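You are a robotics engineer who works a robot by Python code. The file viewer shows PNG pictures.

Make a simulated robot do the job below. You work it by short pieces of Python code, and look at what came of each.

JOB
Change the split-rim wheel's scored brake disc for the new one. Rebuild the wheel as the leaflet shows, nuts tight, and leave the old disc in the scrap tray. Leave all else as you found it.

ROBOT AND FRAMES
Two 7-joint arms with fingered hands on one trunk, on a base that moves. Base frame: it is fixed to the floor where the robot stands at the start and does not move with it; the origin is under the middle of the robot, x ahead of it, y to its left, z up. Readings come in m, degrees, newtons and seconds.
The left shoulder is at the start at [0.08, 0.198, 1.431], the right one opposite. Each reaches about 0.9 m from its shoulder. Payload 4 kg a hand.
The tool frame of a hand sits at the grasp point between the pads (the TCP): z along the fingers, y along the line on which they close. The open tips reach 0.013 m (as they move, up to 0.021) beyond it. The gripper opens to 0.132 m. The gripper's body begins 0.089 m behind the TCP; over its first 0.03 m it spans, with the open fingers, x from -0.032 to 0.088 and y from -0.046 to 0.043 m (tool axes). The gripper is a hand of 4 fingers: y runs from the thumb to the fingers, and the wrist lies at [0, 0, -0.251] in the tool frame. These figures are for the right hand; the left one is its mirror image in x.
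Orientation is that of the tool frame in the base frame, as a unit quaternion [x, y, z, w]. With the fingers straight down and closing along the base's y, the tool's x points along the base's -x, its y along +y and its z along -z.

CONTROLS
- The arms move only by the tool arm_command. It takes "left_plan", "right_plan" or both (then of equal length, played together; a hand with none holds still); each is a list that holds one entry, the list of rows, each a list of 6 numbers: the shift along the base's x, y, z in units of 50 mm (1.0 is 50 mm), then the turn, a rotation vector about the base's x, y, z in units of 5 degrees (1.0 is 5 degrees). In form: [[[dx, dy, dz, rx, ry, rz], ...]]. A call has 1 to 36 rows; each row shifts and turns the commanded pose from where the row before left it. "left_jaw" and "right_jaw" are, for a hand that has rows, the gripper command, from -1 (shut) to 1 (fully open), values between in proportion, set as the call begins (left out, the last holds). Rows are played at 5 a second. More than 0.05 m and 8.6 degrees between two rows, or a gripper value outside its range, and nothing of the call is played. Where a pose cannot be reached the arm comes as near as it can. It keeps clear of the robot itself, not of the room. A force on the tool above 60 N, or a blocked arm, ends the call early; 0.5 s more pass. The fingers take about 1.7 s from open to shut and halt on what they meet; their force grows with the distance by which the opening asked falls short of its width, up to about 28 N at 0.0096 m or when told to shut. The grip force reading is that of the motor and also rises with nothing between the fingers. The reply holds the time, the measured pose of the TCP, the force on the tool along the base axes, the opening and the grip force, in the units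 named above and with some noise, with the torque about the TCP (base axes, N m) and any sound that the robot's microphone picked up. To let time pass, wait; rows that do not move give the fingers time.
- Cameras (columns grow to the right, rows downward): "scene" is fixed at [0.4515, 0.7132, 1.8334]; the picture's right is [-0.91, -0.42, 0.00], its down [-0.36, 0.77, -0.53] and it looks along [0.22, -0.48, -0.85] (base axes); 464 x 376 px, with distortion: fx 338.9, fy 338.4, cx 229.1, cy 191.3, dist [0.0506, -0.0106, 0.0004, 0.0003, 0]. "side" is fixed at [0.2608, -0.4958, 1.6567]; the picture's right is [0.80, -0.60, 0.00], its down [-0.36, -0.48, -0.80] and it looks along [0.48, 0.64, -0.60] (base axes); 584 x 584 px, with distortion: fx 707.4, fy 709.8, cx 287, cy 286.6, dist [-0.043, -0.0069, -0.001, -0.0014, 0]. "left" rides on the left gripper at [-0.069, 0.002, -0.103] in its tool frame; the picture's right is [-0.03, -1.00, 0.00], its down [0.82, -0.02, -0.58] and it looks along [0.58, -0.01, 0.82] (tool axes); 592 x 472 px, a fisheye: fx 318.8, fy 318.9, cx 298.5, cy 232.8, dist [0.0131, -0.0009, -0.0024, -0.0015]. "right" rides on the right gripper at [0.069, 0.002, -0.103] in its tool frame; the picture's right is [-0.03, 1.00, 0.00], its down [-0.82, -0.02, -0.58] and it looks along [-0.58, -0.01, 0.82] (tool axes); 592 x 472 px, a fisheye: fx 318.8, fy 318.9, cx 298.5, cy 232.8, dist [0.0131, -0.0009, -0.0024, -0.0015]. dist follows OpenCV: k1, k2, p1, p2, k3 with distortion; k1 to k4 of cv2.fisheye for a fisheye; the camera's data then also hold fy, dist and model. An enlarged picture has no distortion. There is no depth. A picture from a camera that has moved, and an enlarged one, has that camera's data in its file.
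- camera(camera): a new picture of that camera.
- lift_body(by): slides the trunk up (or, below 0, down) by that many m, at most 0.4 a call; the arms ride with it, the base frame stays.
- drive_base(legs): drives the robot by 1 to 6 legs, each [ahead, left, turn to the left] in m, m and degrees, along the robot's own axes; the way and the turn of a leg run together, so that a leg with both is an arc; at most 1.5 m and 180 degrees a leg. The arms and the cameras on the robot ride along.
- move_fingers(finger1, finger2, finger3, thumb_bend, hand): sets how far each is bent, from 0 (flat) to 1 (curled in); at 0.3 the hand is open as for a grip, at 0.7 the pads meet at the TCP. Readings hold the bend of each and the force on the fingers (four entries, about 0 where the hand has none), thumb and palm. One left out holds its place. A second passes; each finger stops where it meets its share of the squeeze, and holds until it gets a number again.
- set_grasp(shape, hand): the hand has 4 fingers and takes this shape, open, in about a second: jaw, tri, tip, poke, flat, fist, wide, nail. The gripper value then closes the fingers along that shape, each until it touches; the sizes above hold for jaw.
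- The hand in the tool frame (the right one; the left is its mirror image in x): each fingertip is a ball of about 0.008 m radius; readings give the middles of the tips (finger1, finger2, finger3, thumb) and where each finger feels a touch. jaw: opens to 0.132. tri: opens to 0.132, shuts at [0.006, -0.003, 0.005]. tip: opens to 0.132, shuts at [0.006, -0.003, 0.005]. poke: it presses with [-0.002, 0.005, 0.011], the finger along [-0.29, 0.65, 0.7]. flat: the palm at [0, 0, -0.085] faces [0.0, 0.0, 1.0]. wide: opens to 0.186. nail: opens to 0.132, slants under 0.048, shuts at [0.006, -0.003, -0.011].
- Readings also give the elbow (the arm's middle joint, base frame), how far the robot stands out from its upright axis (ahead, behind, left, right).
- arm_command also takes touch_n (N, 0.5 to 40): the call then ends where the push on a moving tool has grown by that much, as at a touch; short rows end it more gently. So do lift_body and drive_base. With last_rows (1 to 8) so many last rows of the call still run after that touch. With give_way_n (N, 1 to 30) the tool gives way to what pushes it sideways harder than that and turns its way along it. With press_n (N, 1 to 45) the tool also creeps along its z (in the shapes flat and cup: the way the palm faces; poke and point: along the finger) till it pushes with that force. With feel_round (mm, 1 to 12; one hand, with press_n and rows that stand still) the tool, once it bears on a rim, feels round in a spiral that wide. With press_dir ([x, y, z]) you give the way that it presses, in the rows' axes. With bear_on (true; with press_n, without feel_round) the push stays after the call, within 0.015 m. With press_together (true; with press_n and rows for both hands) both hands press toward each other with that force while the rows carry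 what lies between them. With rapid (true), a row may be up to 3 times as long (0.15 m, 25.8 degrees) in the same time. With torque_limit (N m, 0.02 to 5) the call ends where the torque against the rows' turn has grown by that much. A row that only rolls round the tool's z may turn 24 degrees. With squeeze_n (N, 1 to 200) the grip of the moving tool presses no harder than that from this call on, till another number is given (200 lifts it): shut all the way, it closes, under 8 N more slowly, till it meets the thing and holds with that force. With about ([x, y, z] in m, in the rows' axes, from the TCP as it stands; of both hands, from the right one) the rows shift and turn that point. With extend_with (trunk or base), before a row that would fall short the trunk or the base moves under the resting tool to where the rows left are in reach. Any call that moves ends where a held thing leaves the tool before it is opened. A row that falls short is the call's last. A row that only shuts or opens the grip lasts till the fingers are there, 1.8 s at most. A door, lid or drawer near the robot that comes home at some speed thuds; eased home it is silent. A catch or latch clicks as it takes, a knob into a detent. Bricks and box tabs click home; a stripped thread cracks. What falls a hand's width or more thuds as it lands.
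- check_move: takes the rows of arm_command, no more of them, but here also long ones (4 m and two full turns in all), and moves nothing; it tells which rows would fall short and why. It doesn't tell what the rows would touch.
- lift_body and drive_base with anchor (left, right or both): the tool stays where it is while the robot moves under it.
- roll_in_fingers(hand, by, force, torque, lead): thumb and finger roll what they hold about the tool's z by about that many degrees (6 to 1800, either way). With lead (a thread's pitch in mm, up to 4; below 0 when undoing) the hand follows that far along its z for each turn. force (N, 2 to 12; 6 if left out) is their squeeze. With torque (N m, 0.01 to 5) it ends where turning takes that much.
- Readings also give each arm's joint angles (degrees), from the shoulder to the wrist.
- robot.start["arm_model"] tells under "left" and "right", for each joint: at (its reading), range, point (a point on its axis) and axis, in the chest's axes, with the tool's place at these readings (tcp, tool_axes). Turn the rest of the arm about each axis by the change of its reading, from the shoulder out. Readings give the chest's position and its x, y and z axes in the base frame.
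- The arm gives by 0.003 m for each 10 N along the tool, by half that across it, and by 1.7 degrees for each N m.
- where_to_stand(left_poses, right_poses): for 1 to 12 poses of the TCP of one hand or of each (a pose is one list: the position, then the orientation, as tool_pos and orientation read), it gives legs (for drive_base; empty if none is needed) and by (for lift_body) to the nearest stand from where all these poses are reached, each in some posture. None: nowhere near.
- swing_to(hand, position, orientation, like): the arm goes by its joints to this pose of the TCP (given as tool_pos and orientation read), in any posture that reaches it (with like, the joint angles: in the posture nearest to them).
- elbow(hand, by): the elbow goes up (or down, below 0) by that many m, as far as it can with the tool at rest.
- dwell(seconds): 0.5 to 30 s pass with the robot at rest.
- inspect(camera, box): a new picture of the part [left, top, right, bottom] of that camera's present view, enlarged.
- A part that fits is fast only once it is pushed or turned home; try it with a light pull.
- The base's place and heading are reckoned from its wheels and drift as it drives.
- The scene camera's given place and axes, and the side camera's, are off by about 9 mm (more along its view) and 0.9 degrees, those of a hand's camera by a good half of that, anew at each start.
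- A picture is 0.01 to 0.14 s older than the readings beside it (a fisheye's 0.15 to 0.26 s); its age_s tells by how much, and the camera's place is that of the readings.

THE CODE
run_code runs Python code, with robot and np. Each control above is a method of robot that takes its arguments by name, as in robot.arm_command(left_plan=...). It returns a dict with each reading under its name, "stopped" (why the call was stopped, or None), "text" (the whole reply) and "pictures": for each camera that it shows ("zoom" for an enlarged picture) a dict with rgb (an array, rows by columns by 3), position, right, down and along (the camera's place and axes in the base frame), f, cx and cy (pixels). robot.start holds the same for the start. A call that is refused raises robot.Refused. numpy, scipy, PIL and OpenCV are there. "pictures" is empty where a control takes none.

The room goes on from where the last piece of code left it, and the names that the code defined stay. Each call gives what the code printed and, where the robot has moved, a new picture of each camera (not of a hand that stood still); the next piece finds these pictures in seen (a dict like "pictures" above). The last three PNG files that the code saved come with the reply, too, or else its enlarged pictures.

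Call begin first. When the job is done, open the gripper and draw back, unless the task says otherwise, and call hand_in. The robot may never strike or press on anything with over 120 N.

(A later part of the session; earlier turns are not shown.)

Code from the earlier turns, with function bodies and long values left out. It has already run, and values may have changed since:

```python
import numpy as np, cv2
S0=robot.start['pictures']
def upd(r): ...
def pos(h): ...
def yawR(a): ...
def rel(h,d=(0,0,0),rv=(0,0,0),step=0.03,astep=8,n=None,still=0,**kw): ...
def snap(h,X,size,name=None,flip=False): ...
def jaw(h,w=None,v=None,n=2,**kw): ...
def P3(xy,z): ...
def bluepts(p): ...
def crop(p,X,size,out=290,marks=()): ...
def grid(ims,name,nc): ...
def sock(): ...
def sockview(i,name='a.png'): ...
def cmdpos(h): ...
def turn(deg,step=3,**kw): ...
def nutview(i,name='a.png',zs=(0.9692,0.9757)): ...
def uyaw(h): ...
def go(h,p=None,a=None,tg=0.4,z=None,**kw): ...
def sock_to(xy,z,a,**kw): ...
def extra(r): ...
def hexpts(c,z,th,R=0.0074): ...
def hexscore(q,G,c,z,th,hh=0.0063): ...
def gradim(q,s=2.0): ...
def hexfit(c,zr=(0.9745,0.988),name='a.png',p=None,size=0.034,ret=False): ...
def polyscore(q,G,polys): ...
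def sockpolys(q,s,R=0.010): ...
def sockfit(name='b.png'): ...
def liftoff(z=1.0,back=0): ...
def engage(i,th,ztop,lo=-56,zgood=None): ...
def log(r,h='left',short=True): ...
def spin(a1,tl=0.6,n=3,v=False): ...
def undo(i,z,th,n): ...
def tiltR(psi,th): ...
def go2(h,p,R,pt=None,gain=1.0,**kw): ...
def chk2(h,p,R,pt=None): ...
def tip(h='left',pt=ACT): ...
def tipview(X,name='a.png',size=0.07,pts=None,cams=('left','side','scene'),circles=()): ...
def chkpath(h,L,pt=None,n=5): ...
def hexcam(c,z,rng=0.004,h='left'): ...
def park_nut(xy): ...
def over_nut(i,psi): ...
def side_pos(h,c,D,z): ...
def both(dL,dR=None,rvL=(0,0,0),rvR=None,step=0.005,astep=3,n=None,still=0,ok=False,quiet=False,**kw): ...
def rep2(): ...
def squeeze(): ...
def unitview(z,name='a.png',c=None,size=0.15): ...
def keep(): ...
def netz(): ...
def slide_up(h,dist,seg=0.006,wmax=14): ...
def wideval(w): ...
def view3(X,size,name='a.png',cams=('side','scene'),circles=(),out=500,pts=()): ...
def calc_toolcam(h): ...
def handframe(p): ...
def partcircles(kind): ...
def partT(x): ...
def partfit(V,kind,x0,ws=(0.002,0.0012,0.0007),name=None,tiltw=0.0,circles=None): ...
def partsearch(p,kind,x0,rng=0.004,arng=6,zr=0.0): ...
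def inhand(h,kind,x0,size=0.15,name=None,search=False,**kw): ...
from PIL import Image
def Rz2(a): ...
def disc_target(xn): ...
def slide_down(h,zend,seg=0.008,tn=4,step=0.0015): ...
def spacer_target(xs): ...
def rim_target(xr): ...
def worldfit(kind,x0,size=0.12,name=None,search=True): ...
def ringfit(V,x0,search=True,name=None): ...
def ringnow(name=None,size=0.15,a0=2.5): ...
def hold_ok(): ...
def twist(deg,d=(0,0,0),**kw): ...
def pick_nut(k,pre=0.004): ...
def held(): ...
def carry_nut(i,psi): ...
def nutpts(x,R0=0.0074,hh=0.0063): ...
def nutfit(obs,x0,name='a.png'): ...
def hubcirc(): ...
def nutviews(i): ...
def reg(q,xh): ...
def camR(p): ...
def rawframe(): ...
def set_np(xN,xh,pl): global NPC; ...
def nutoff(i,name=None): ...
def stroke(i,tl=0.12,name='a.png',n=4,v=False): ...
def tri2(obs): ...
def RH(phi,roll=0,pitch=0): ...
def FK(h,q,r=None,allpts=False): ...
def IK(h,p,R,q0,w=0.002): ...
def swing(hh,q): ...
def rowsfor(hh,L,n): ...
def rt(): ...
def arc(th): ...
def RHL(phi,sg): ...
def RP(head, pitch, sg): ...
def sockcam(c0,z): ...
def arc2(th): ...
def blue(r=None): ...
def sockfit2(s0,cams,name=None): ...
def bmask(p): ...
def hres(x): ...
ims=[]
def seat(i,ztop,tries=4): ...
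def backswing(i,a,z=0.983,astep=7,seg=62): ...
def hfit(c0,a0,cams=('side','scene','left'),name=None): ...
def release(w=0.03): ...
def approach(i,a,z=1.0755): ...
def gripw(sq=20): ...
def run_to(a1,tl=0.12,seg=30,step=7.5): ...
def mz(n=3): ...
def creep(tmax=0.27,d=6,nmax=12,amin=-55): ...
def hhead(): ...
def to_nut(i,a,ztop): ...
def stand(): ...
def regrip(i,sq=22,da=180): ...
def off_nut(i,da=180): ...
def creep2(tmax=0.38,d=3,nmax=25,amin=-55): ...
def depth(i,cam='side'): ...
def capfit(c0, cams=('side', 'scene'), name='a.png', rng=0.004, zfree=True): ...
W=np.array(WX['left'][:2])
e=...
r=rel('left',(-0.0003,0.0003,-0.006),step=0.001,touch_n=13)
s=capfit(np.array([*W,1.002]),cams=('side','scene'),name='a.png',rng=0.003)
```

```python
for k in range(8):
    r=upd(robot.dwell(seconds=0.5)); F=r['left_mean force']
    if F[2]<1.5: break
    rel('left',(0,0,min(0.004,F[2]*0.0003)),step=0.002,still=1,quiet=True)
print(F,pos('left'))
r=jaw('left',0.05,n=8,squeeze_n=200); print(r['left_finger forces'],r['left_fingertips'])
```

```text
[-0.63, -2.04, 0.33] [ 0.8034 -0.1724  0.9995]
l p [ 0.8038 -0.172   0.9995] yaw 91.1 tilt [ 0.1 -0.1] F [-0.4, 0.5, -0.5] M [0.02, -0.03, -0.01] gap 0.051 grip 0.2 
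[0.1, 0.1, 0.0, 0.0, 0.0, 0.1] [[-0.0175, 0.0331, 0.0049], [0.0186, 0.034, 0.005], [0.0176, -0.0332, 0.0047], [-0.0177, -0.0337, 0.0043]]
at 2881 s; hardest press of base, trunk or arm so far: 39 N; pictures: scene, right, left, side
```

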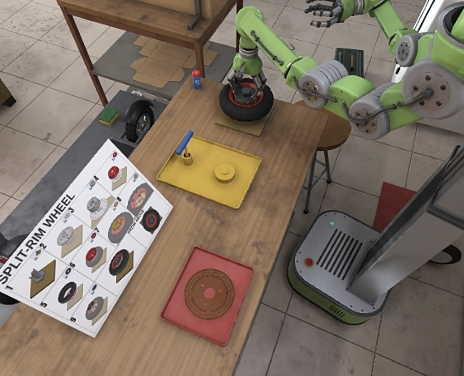

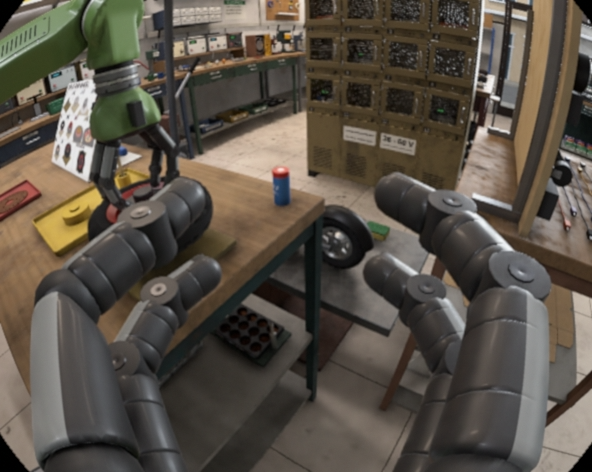

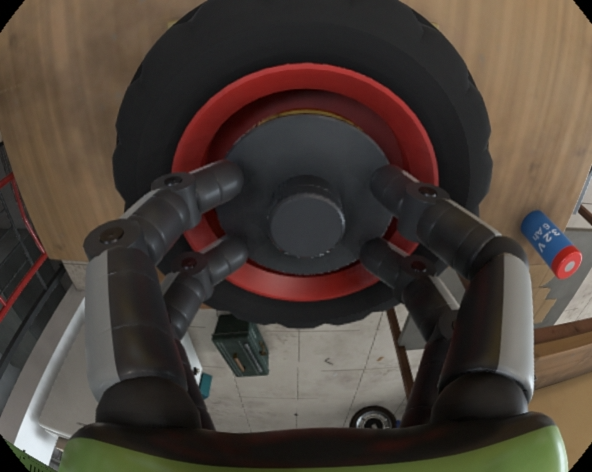

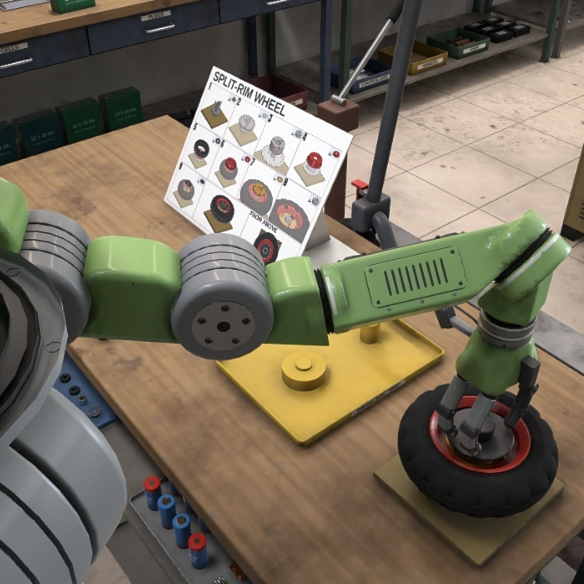

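```python
r=go('left',None,None,z=1.08,step=0.008,quiet=True)
r=go('left',(0.66,0.02,1.15),91,step=0.03,still=2)
S0=robot.start['pictures']; ims=[]
for c,box in (('side',(370,370,570,570)),('scene',(205,68,290,153))):
    now=robot.camera(camera=c)['pictures'][c]
    for p in (S0[c],now):
        ims.append(np.asarray(Image.fromarray(np.asarray(p['rgb']).astype(np.uint8)).crop(box).resize((600,600),Image.LANCZOS)))
grid(ims,'a.png',2)
grid([np.asarray(S0['side']['rgb']).astype(np.uint8),np.asarray(robot.camera(camera='side')['pictures']['side']['rgb']).astype(np.uint8)],'b.png',2)
grid([cv2.resize(np.asarray(p['rgb']).astype(np.uint8),None,fx=1.6,fy=1.6,interpolation=cv2.INTER_CUBIC) for p in (S0['scene'],now)],'c.png',2)
```

```text
> left hand out of reach, approached as far as the arm can: row 8 (row 8: joint 3, 6 at its end (1 is at the shoulder); short by 0.027 m and 0.0 degrees)
l p [ 0.7093 -0.0428  1.1268] yaw 91.1 tilt [0. 0.] F [-0.2, 0.0, -0.4] M [-0.01, -0.01, 0.0] gap 0.0508 grip 0.1 
  ff [0.0, 0.0, 0.0, 0.1, 0.0, 0.1] bend [0.55, 0.55, 0.55, 0.55] tips [[-0.0175, 0.0331, 0.0049], [0.0186, 0.034, 0.005], [0.0176, -0.0332, 0.0047], [-0.0177, -0.0337, 0.0043]] q [-9.9, -13.5, 95.8, 35.5, 107.9, 161.6, -51.3]
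Traceback (most recent call last):
  File "code260", line 2, in <module>
    r=go('left',(0.66,0.02,1.15),91,step=0.03,still=2)
  File "code51", line 15, in go
    return play(h,rows+[[0]*6]*still,**kw)
  File "code24", line 10, in play
    if bad: rep(h,r,True); raise Halt(str(r['stopped']))
                           ^^^^^^^^^^^^^^^^^^^^^^^^^^^^^
Halt: None
at 2886 s; hardest press of base, trunk or arm so far: 39 N; pictures: scene, left, side
```

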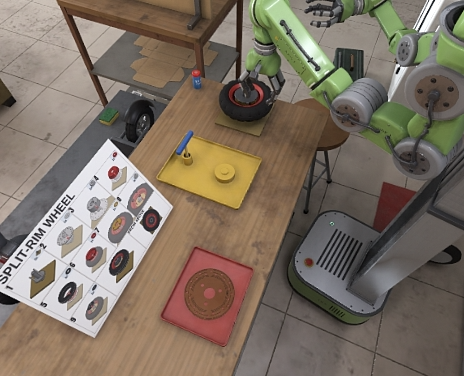

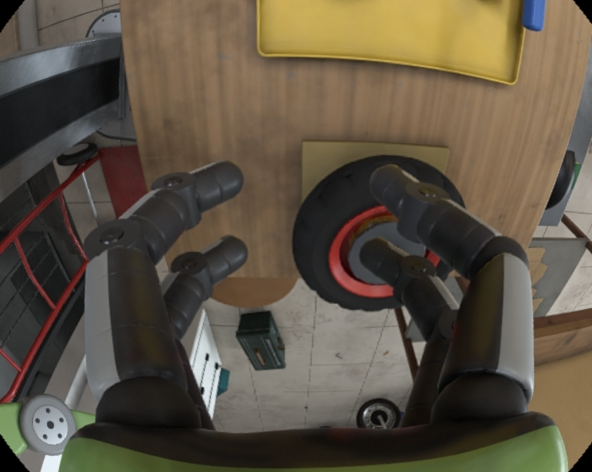

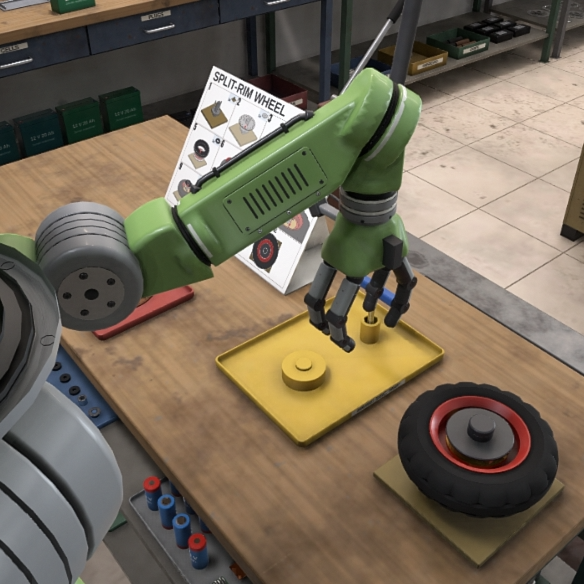

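```python
r=go('left',(0.77,0.05,1.11),91,step=0.02,still=2)
S0=robot.start['pictures']; ims=[]
for c,box in (('side',(370,370,570,570)),('scene',(205,68,290,153))):
    now=robot.camera(camera=c)['pictures'][c]
    for p in (S0[c],now):
        ims.append(np.asarray(Image.fromarray(np.asarray(p['rgb']).astype(np.uint8)).crop(box).resize((600,600),Image.LANCZOS)))
grid(ims,'a.png',2)
grid([np.asarray(S0['side']['rgb']).astype(np.uint8),np.asarray(robot.camera(camera='side')['pictures']['side']['rgb']).astype(np.uint8)],'b.png',2)
grid([cv2.resize(np.asarray(p['rgb']).astype(np.uint8),None,fx=1.6,fy=1.6,interpolation=cv2.INTER_CUBIC) for p in (S0['scene'],now)],'c.png',2)
```

```text
l p [0.7702 0.0504 1.1093] yaw 90.5 tilt [0.2 0.1] F [0.0, 0.1, -0.2] M [0.0, 0.0, -0.01] gap 0.0508 grip 0.0
at 2889 s; hardest press of base, trunk or arm so far: 39 N; pictures: scene, right, left, side, a.png, b.png, c.png
```

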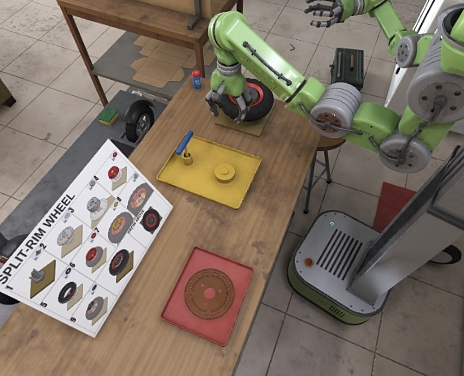

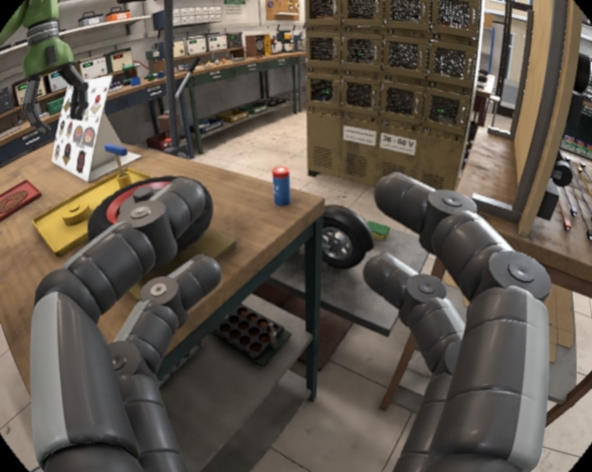

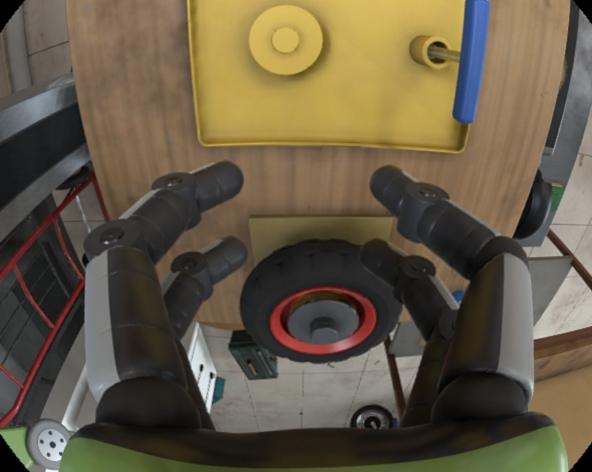

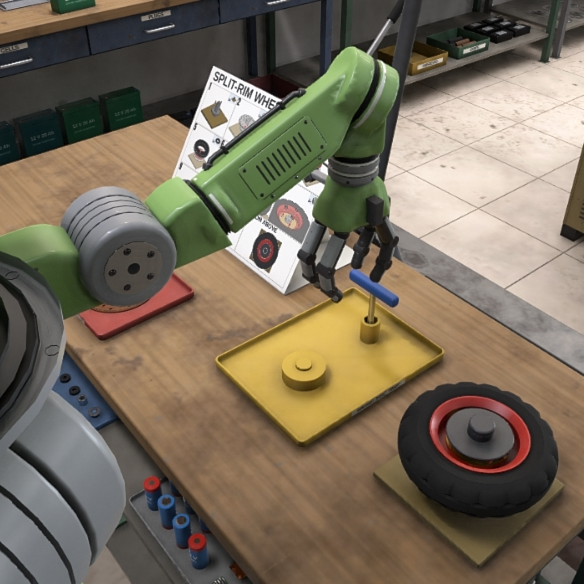

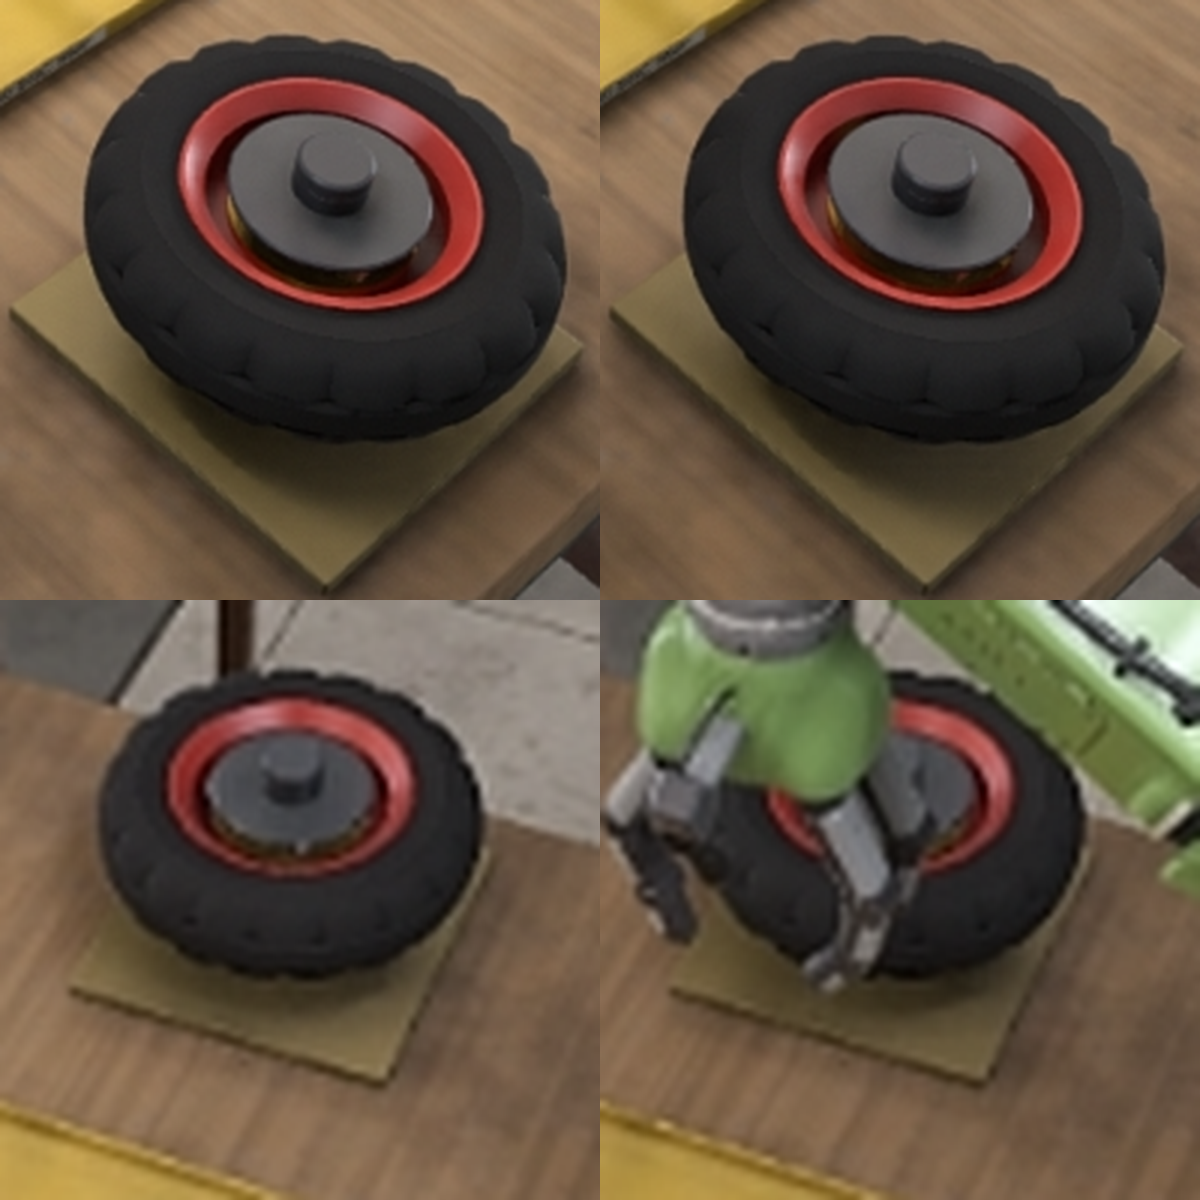

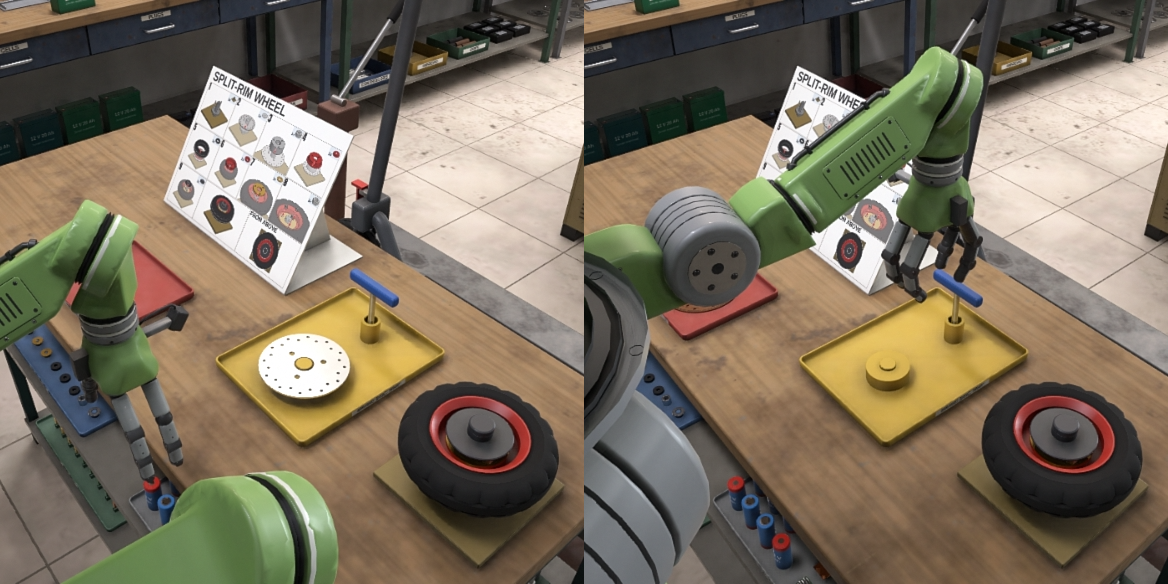

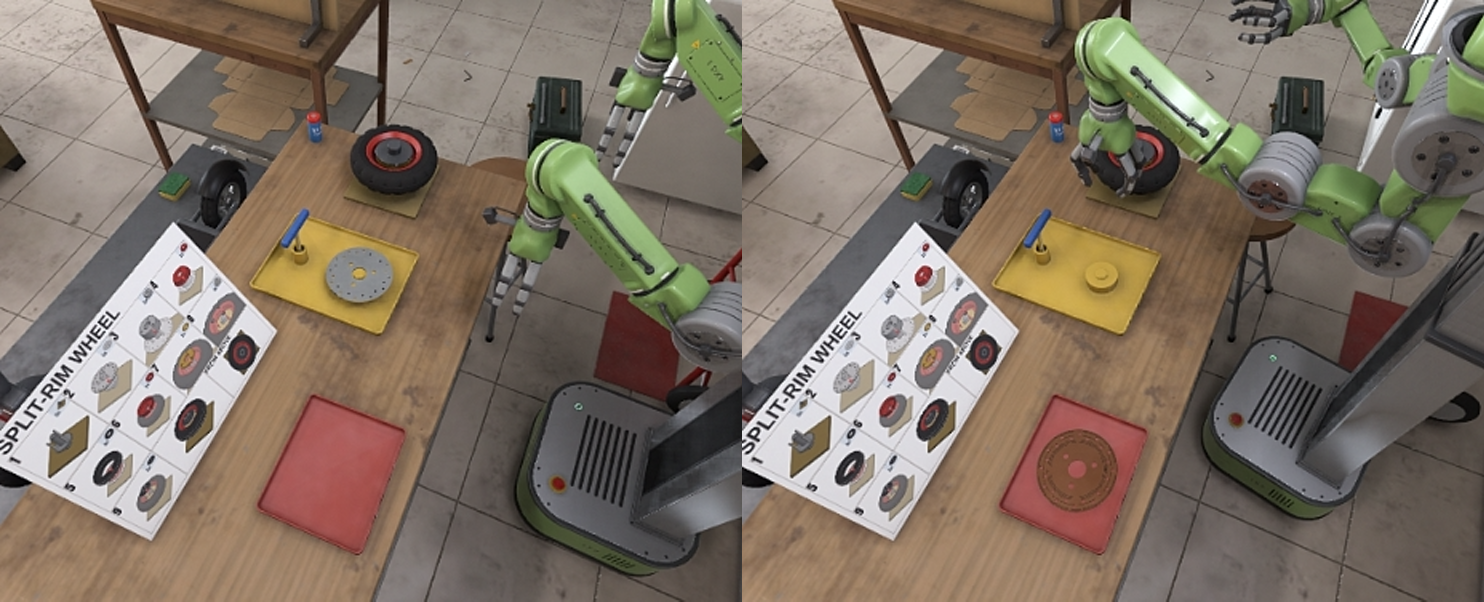

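```python
r=go('left',(0.8038,-0.1722,1.08),91,step=0.025,quiet=True)
r=go('left',(0.8038,-0.1722,1.02),91,step=0.01,still=2,quiet=True)
r=go('left',(0.8038,-0.1722,1.001),91,step=0.003,touch_n=2.5)
r=jaw('left',v=-1,n=8,squeeze_n=5); print(r['left_finger forces'])
F0=upd(robot.dwell(seconds=0.8))['left_mean force']; print(F0)
for k in range(4):
    r=rel('left',(0,0,0.0005),n=1,still=3,quiet=True); F=r['left_mean force']; print(F,pos('left'))
    if F[2]<-2.0: break
s=capfit(np.array([*W,1.002]),cams=('side','scene'),name=None,rng=0.003)
r=rel('left',(0,0,-0.0005*(k+1)),n=1,still=2)
r=jaw('left',0.05,n=8,squeeze_n=200); print(r['left_finger forces'])
```

```text
l p [ 0.8031 -0.1724  1.0016] yaw 91.1 tilt [ 0.1 -0.1] F [-0.5, -0.1, -0.1] M [-0.02, 0.0, 0.0] gap 0.0508 grip 0.1 
l p [ 0.8031 -0.1725  1.0014] yaw 91.1 tilt [ 0.1 -0.1] F [0.3, 0.1, -0.2] M [0.0, 0.01, 0.0] gap 0.0104 grip 3.4 
[2.3, 2.8, 3.2, 0.1, 2.7, 0.0]
[0.56, -0.07, -0.17]
[0.7, -0.2, 0.05] [ 0.8031 -0.1725  1.0014]
[0.77, 0.08, -0.05] [ 0.8031 -0.1725  1.0014]
[1.26, -0.32, -1.5] [ 0.803  -0.1725  1.0019]
[-0.29, 0.88, -2.23] [ 0.8046 -0.1731  1.0025]
cap knob top [ 0.8047 -0.1721  1.0033]
l p [ 0.8054 -0.1735  1.0015] yaw 91.1 tilt [ 0.1 -0.1] F [0.4, 0.4, 0.2] M [0.02, 0.01, -0.01] gap 0.0089 grip 3.1 
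l p [ 0.8051 -0.1735  1.0011] yaw 91.1 tilt [ 0.1 -0.1] F [-0.4, 0.1, -0.1] M [-0.01, 0.0, 0.0] gap 0.0502 grip 0.0 
[0.0, 0.0, 0.0, 0.1, 0.1, 0.0]
at 2907 s; hardest press of base, trunk or arm so far: 39 N; pictures: scene, right, left, side, 5708_zoom.png, 5710_zoom.png
```

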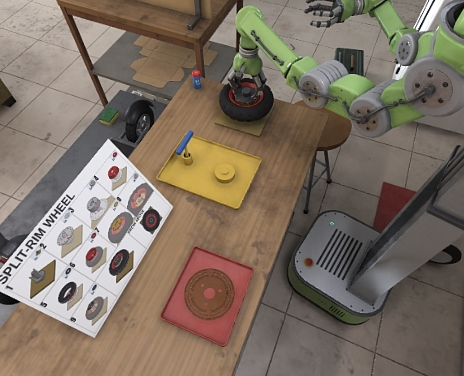

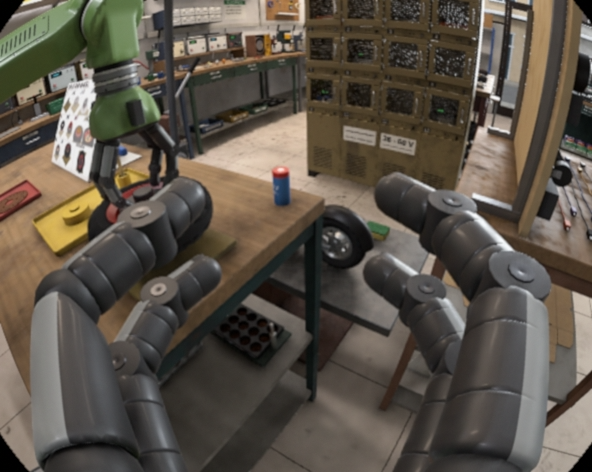

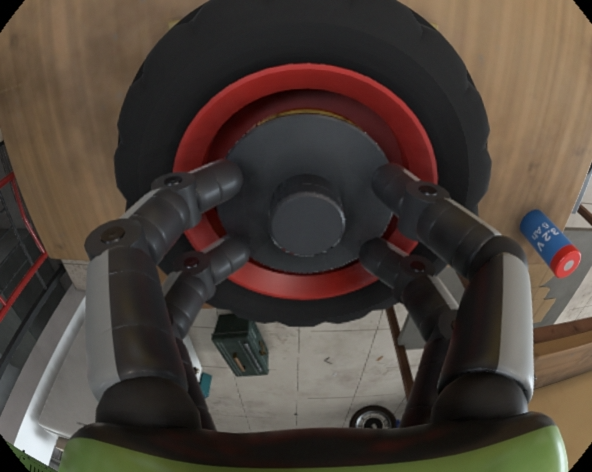

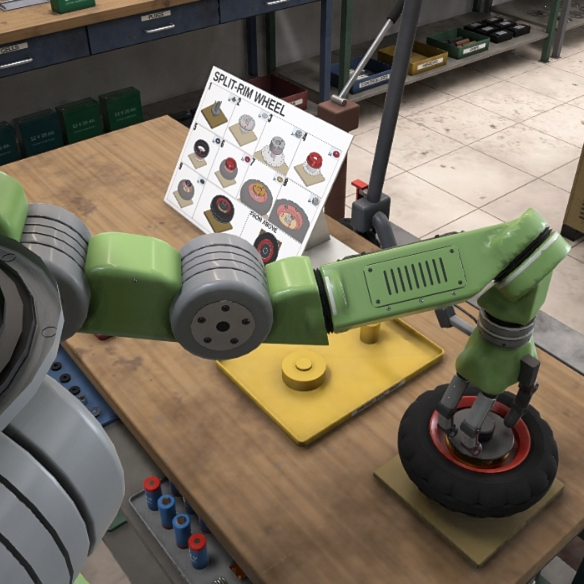

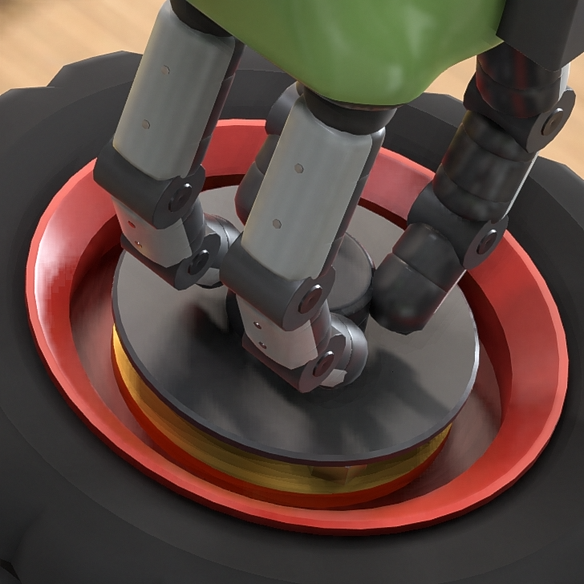

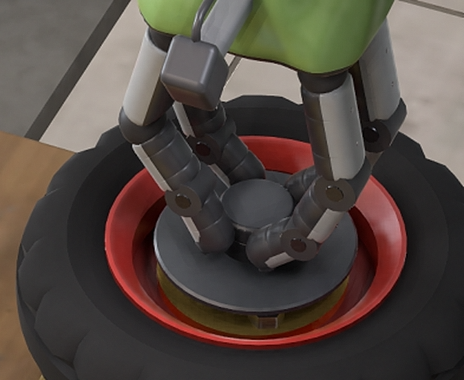

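```python
r=go('left',None,None,z=1.08,step=0.008,quiet=True)
L=[((0.78,0.05,1.11),yawR(91)),((0.74,0.20,1.16),RP(1,25,1)),((0.70,0.27,1.20),RP(1,50,1))]
c=chkpath('left',L); print(c)
if 'every row' in c:
    for p,R in L: r=go2('left',p,R,step=0.025,astep=6)
r=jaw('left',v=1,n=6); r=jaw('right',v=1,n=6)
X=P3(W,0.96)
ims=[crop(snap(c,X,sz),X,0.27,out=500)['rgb'] for c,sz in (('side',0.3),('scene',0.3))]
X=np.array([0.66,0.50,0.885]); ims.append(crop(snap('scene',X,0.36),X,0.32,out=500)['rgb'])
grid(ims,'a.png',3)
s=capfit(np.array([*W,1.002]),cams=('side','scene'),name=None,rng=0.003)
print([l for l in r['text'].split('\n') if 'hardest' in l or 'stops' in l])
```

```text
every row is in reach
l p [0.7798 0.0495 1.1109] yaw 91.1 tilt [ 0.2 -0.2] F [0.7, 0.8, 0.2] M [-0.01, 0.0, -0.01] gap 0.0501 grip 0.0 
l p [0.7406 0.2    1.1596] yaw 90.6 tilt [23.9  0.6] F [0.7, -0.2, -0.5] M [-0.04, -0.03, 0.04] gap 0.0501 grip 0.0 
l p [0.7006 0.2709 1.1983] yaw 91.3 tilt [43.9  0.7] F [-0.2, -0.2, -0.9] M [0.03, 0.01, -0.02] gap 0.0501 grip 0.1 
l p [0.7006 0.2699 1.1999] yaw 91.3 tilt [43.9  0.7] F [1.0, -0.6, 0.2] M [-0.01, 0.0, 0.04] gap 0.1314 grip 0.0 
r p [ 0.6998 -0.5197  1.1203] yaw -145.0 tilt [46.9 32.9] F [-0.4, -0.5, 0.2] M [-0.02, -0.02, 0.0] gap 0.1321 grip 0.0 
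cap knob top [ 0.8047 -0.1724  1.0014]
['hardest press of base, trunk or arm so far: 39 N', 'stops so far: 2']
at 2921 s; hardest press of base, trunk or arm so far: 39 N; pictures: scene, right, left, side, a.png
```

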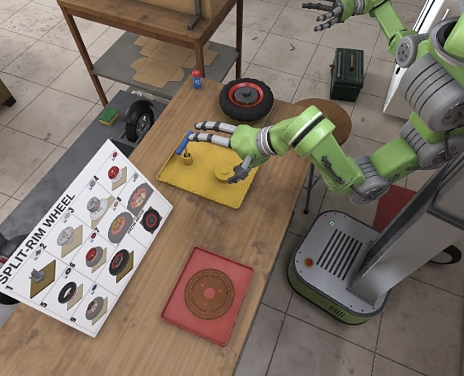

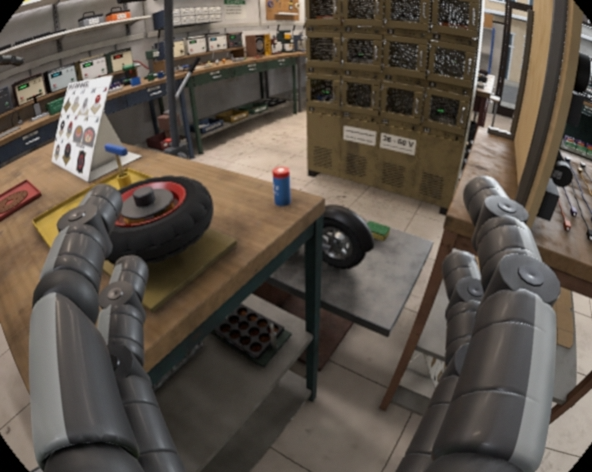

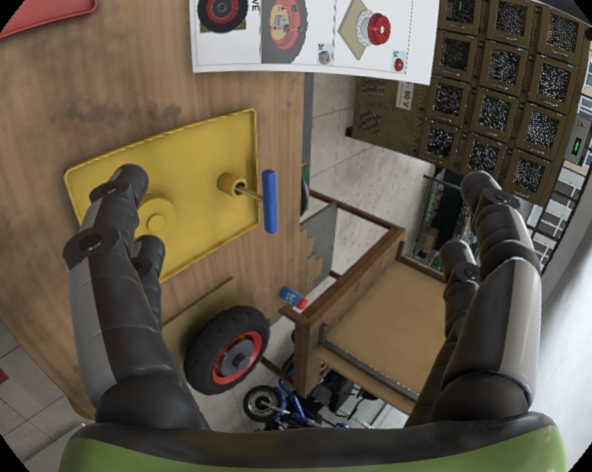

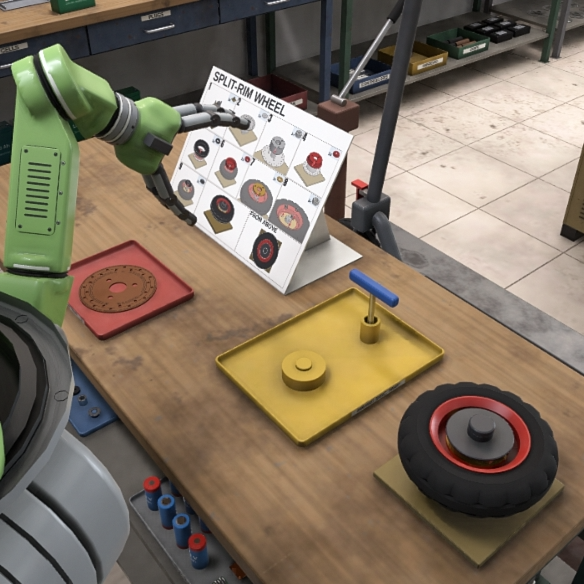

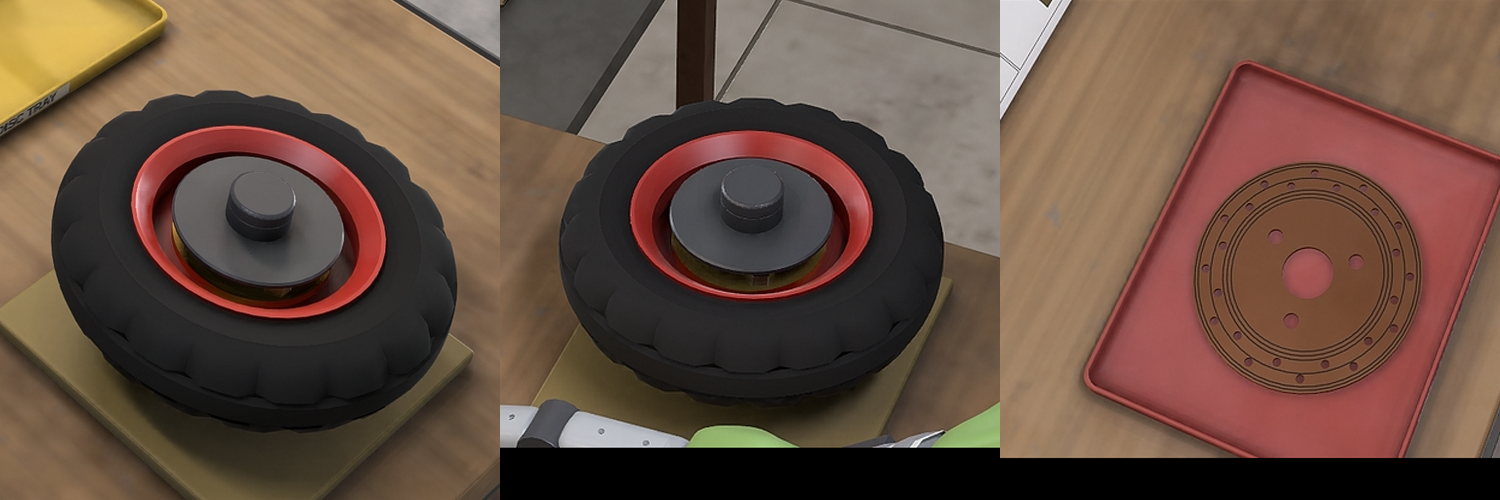

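Request:
hand_in()

```text
Handed in.
```

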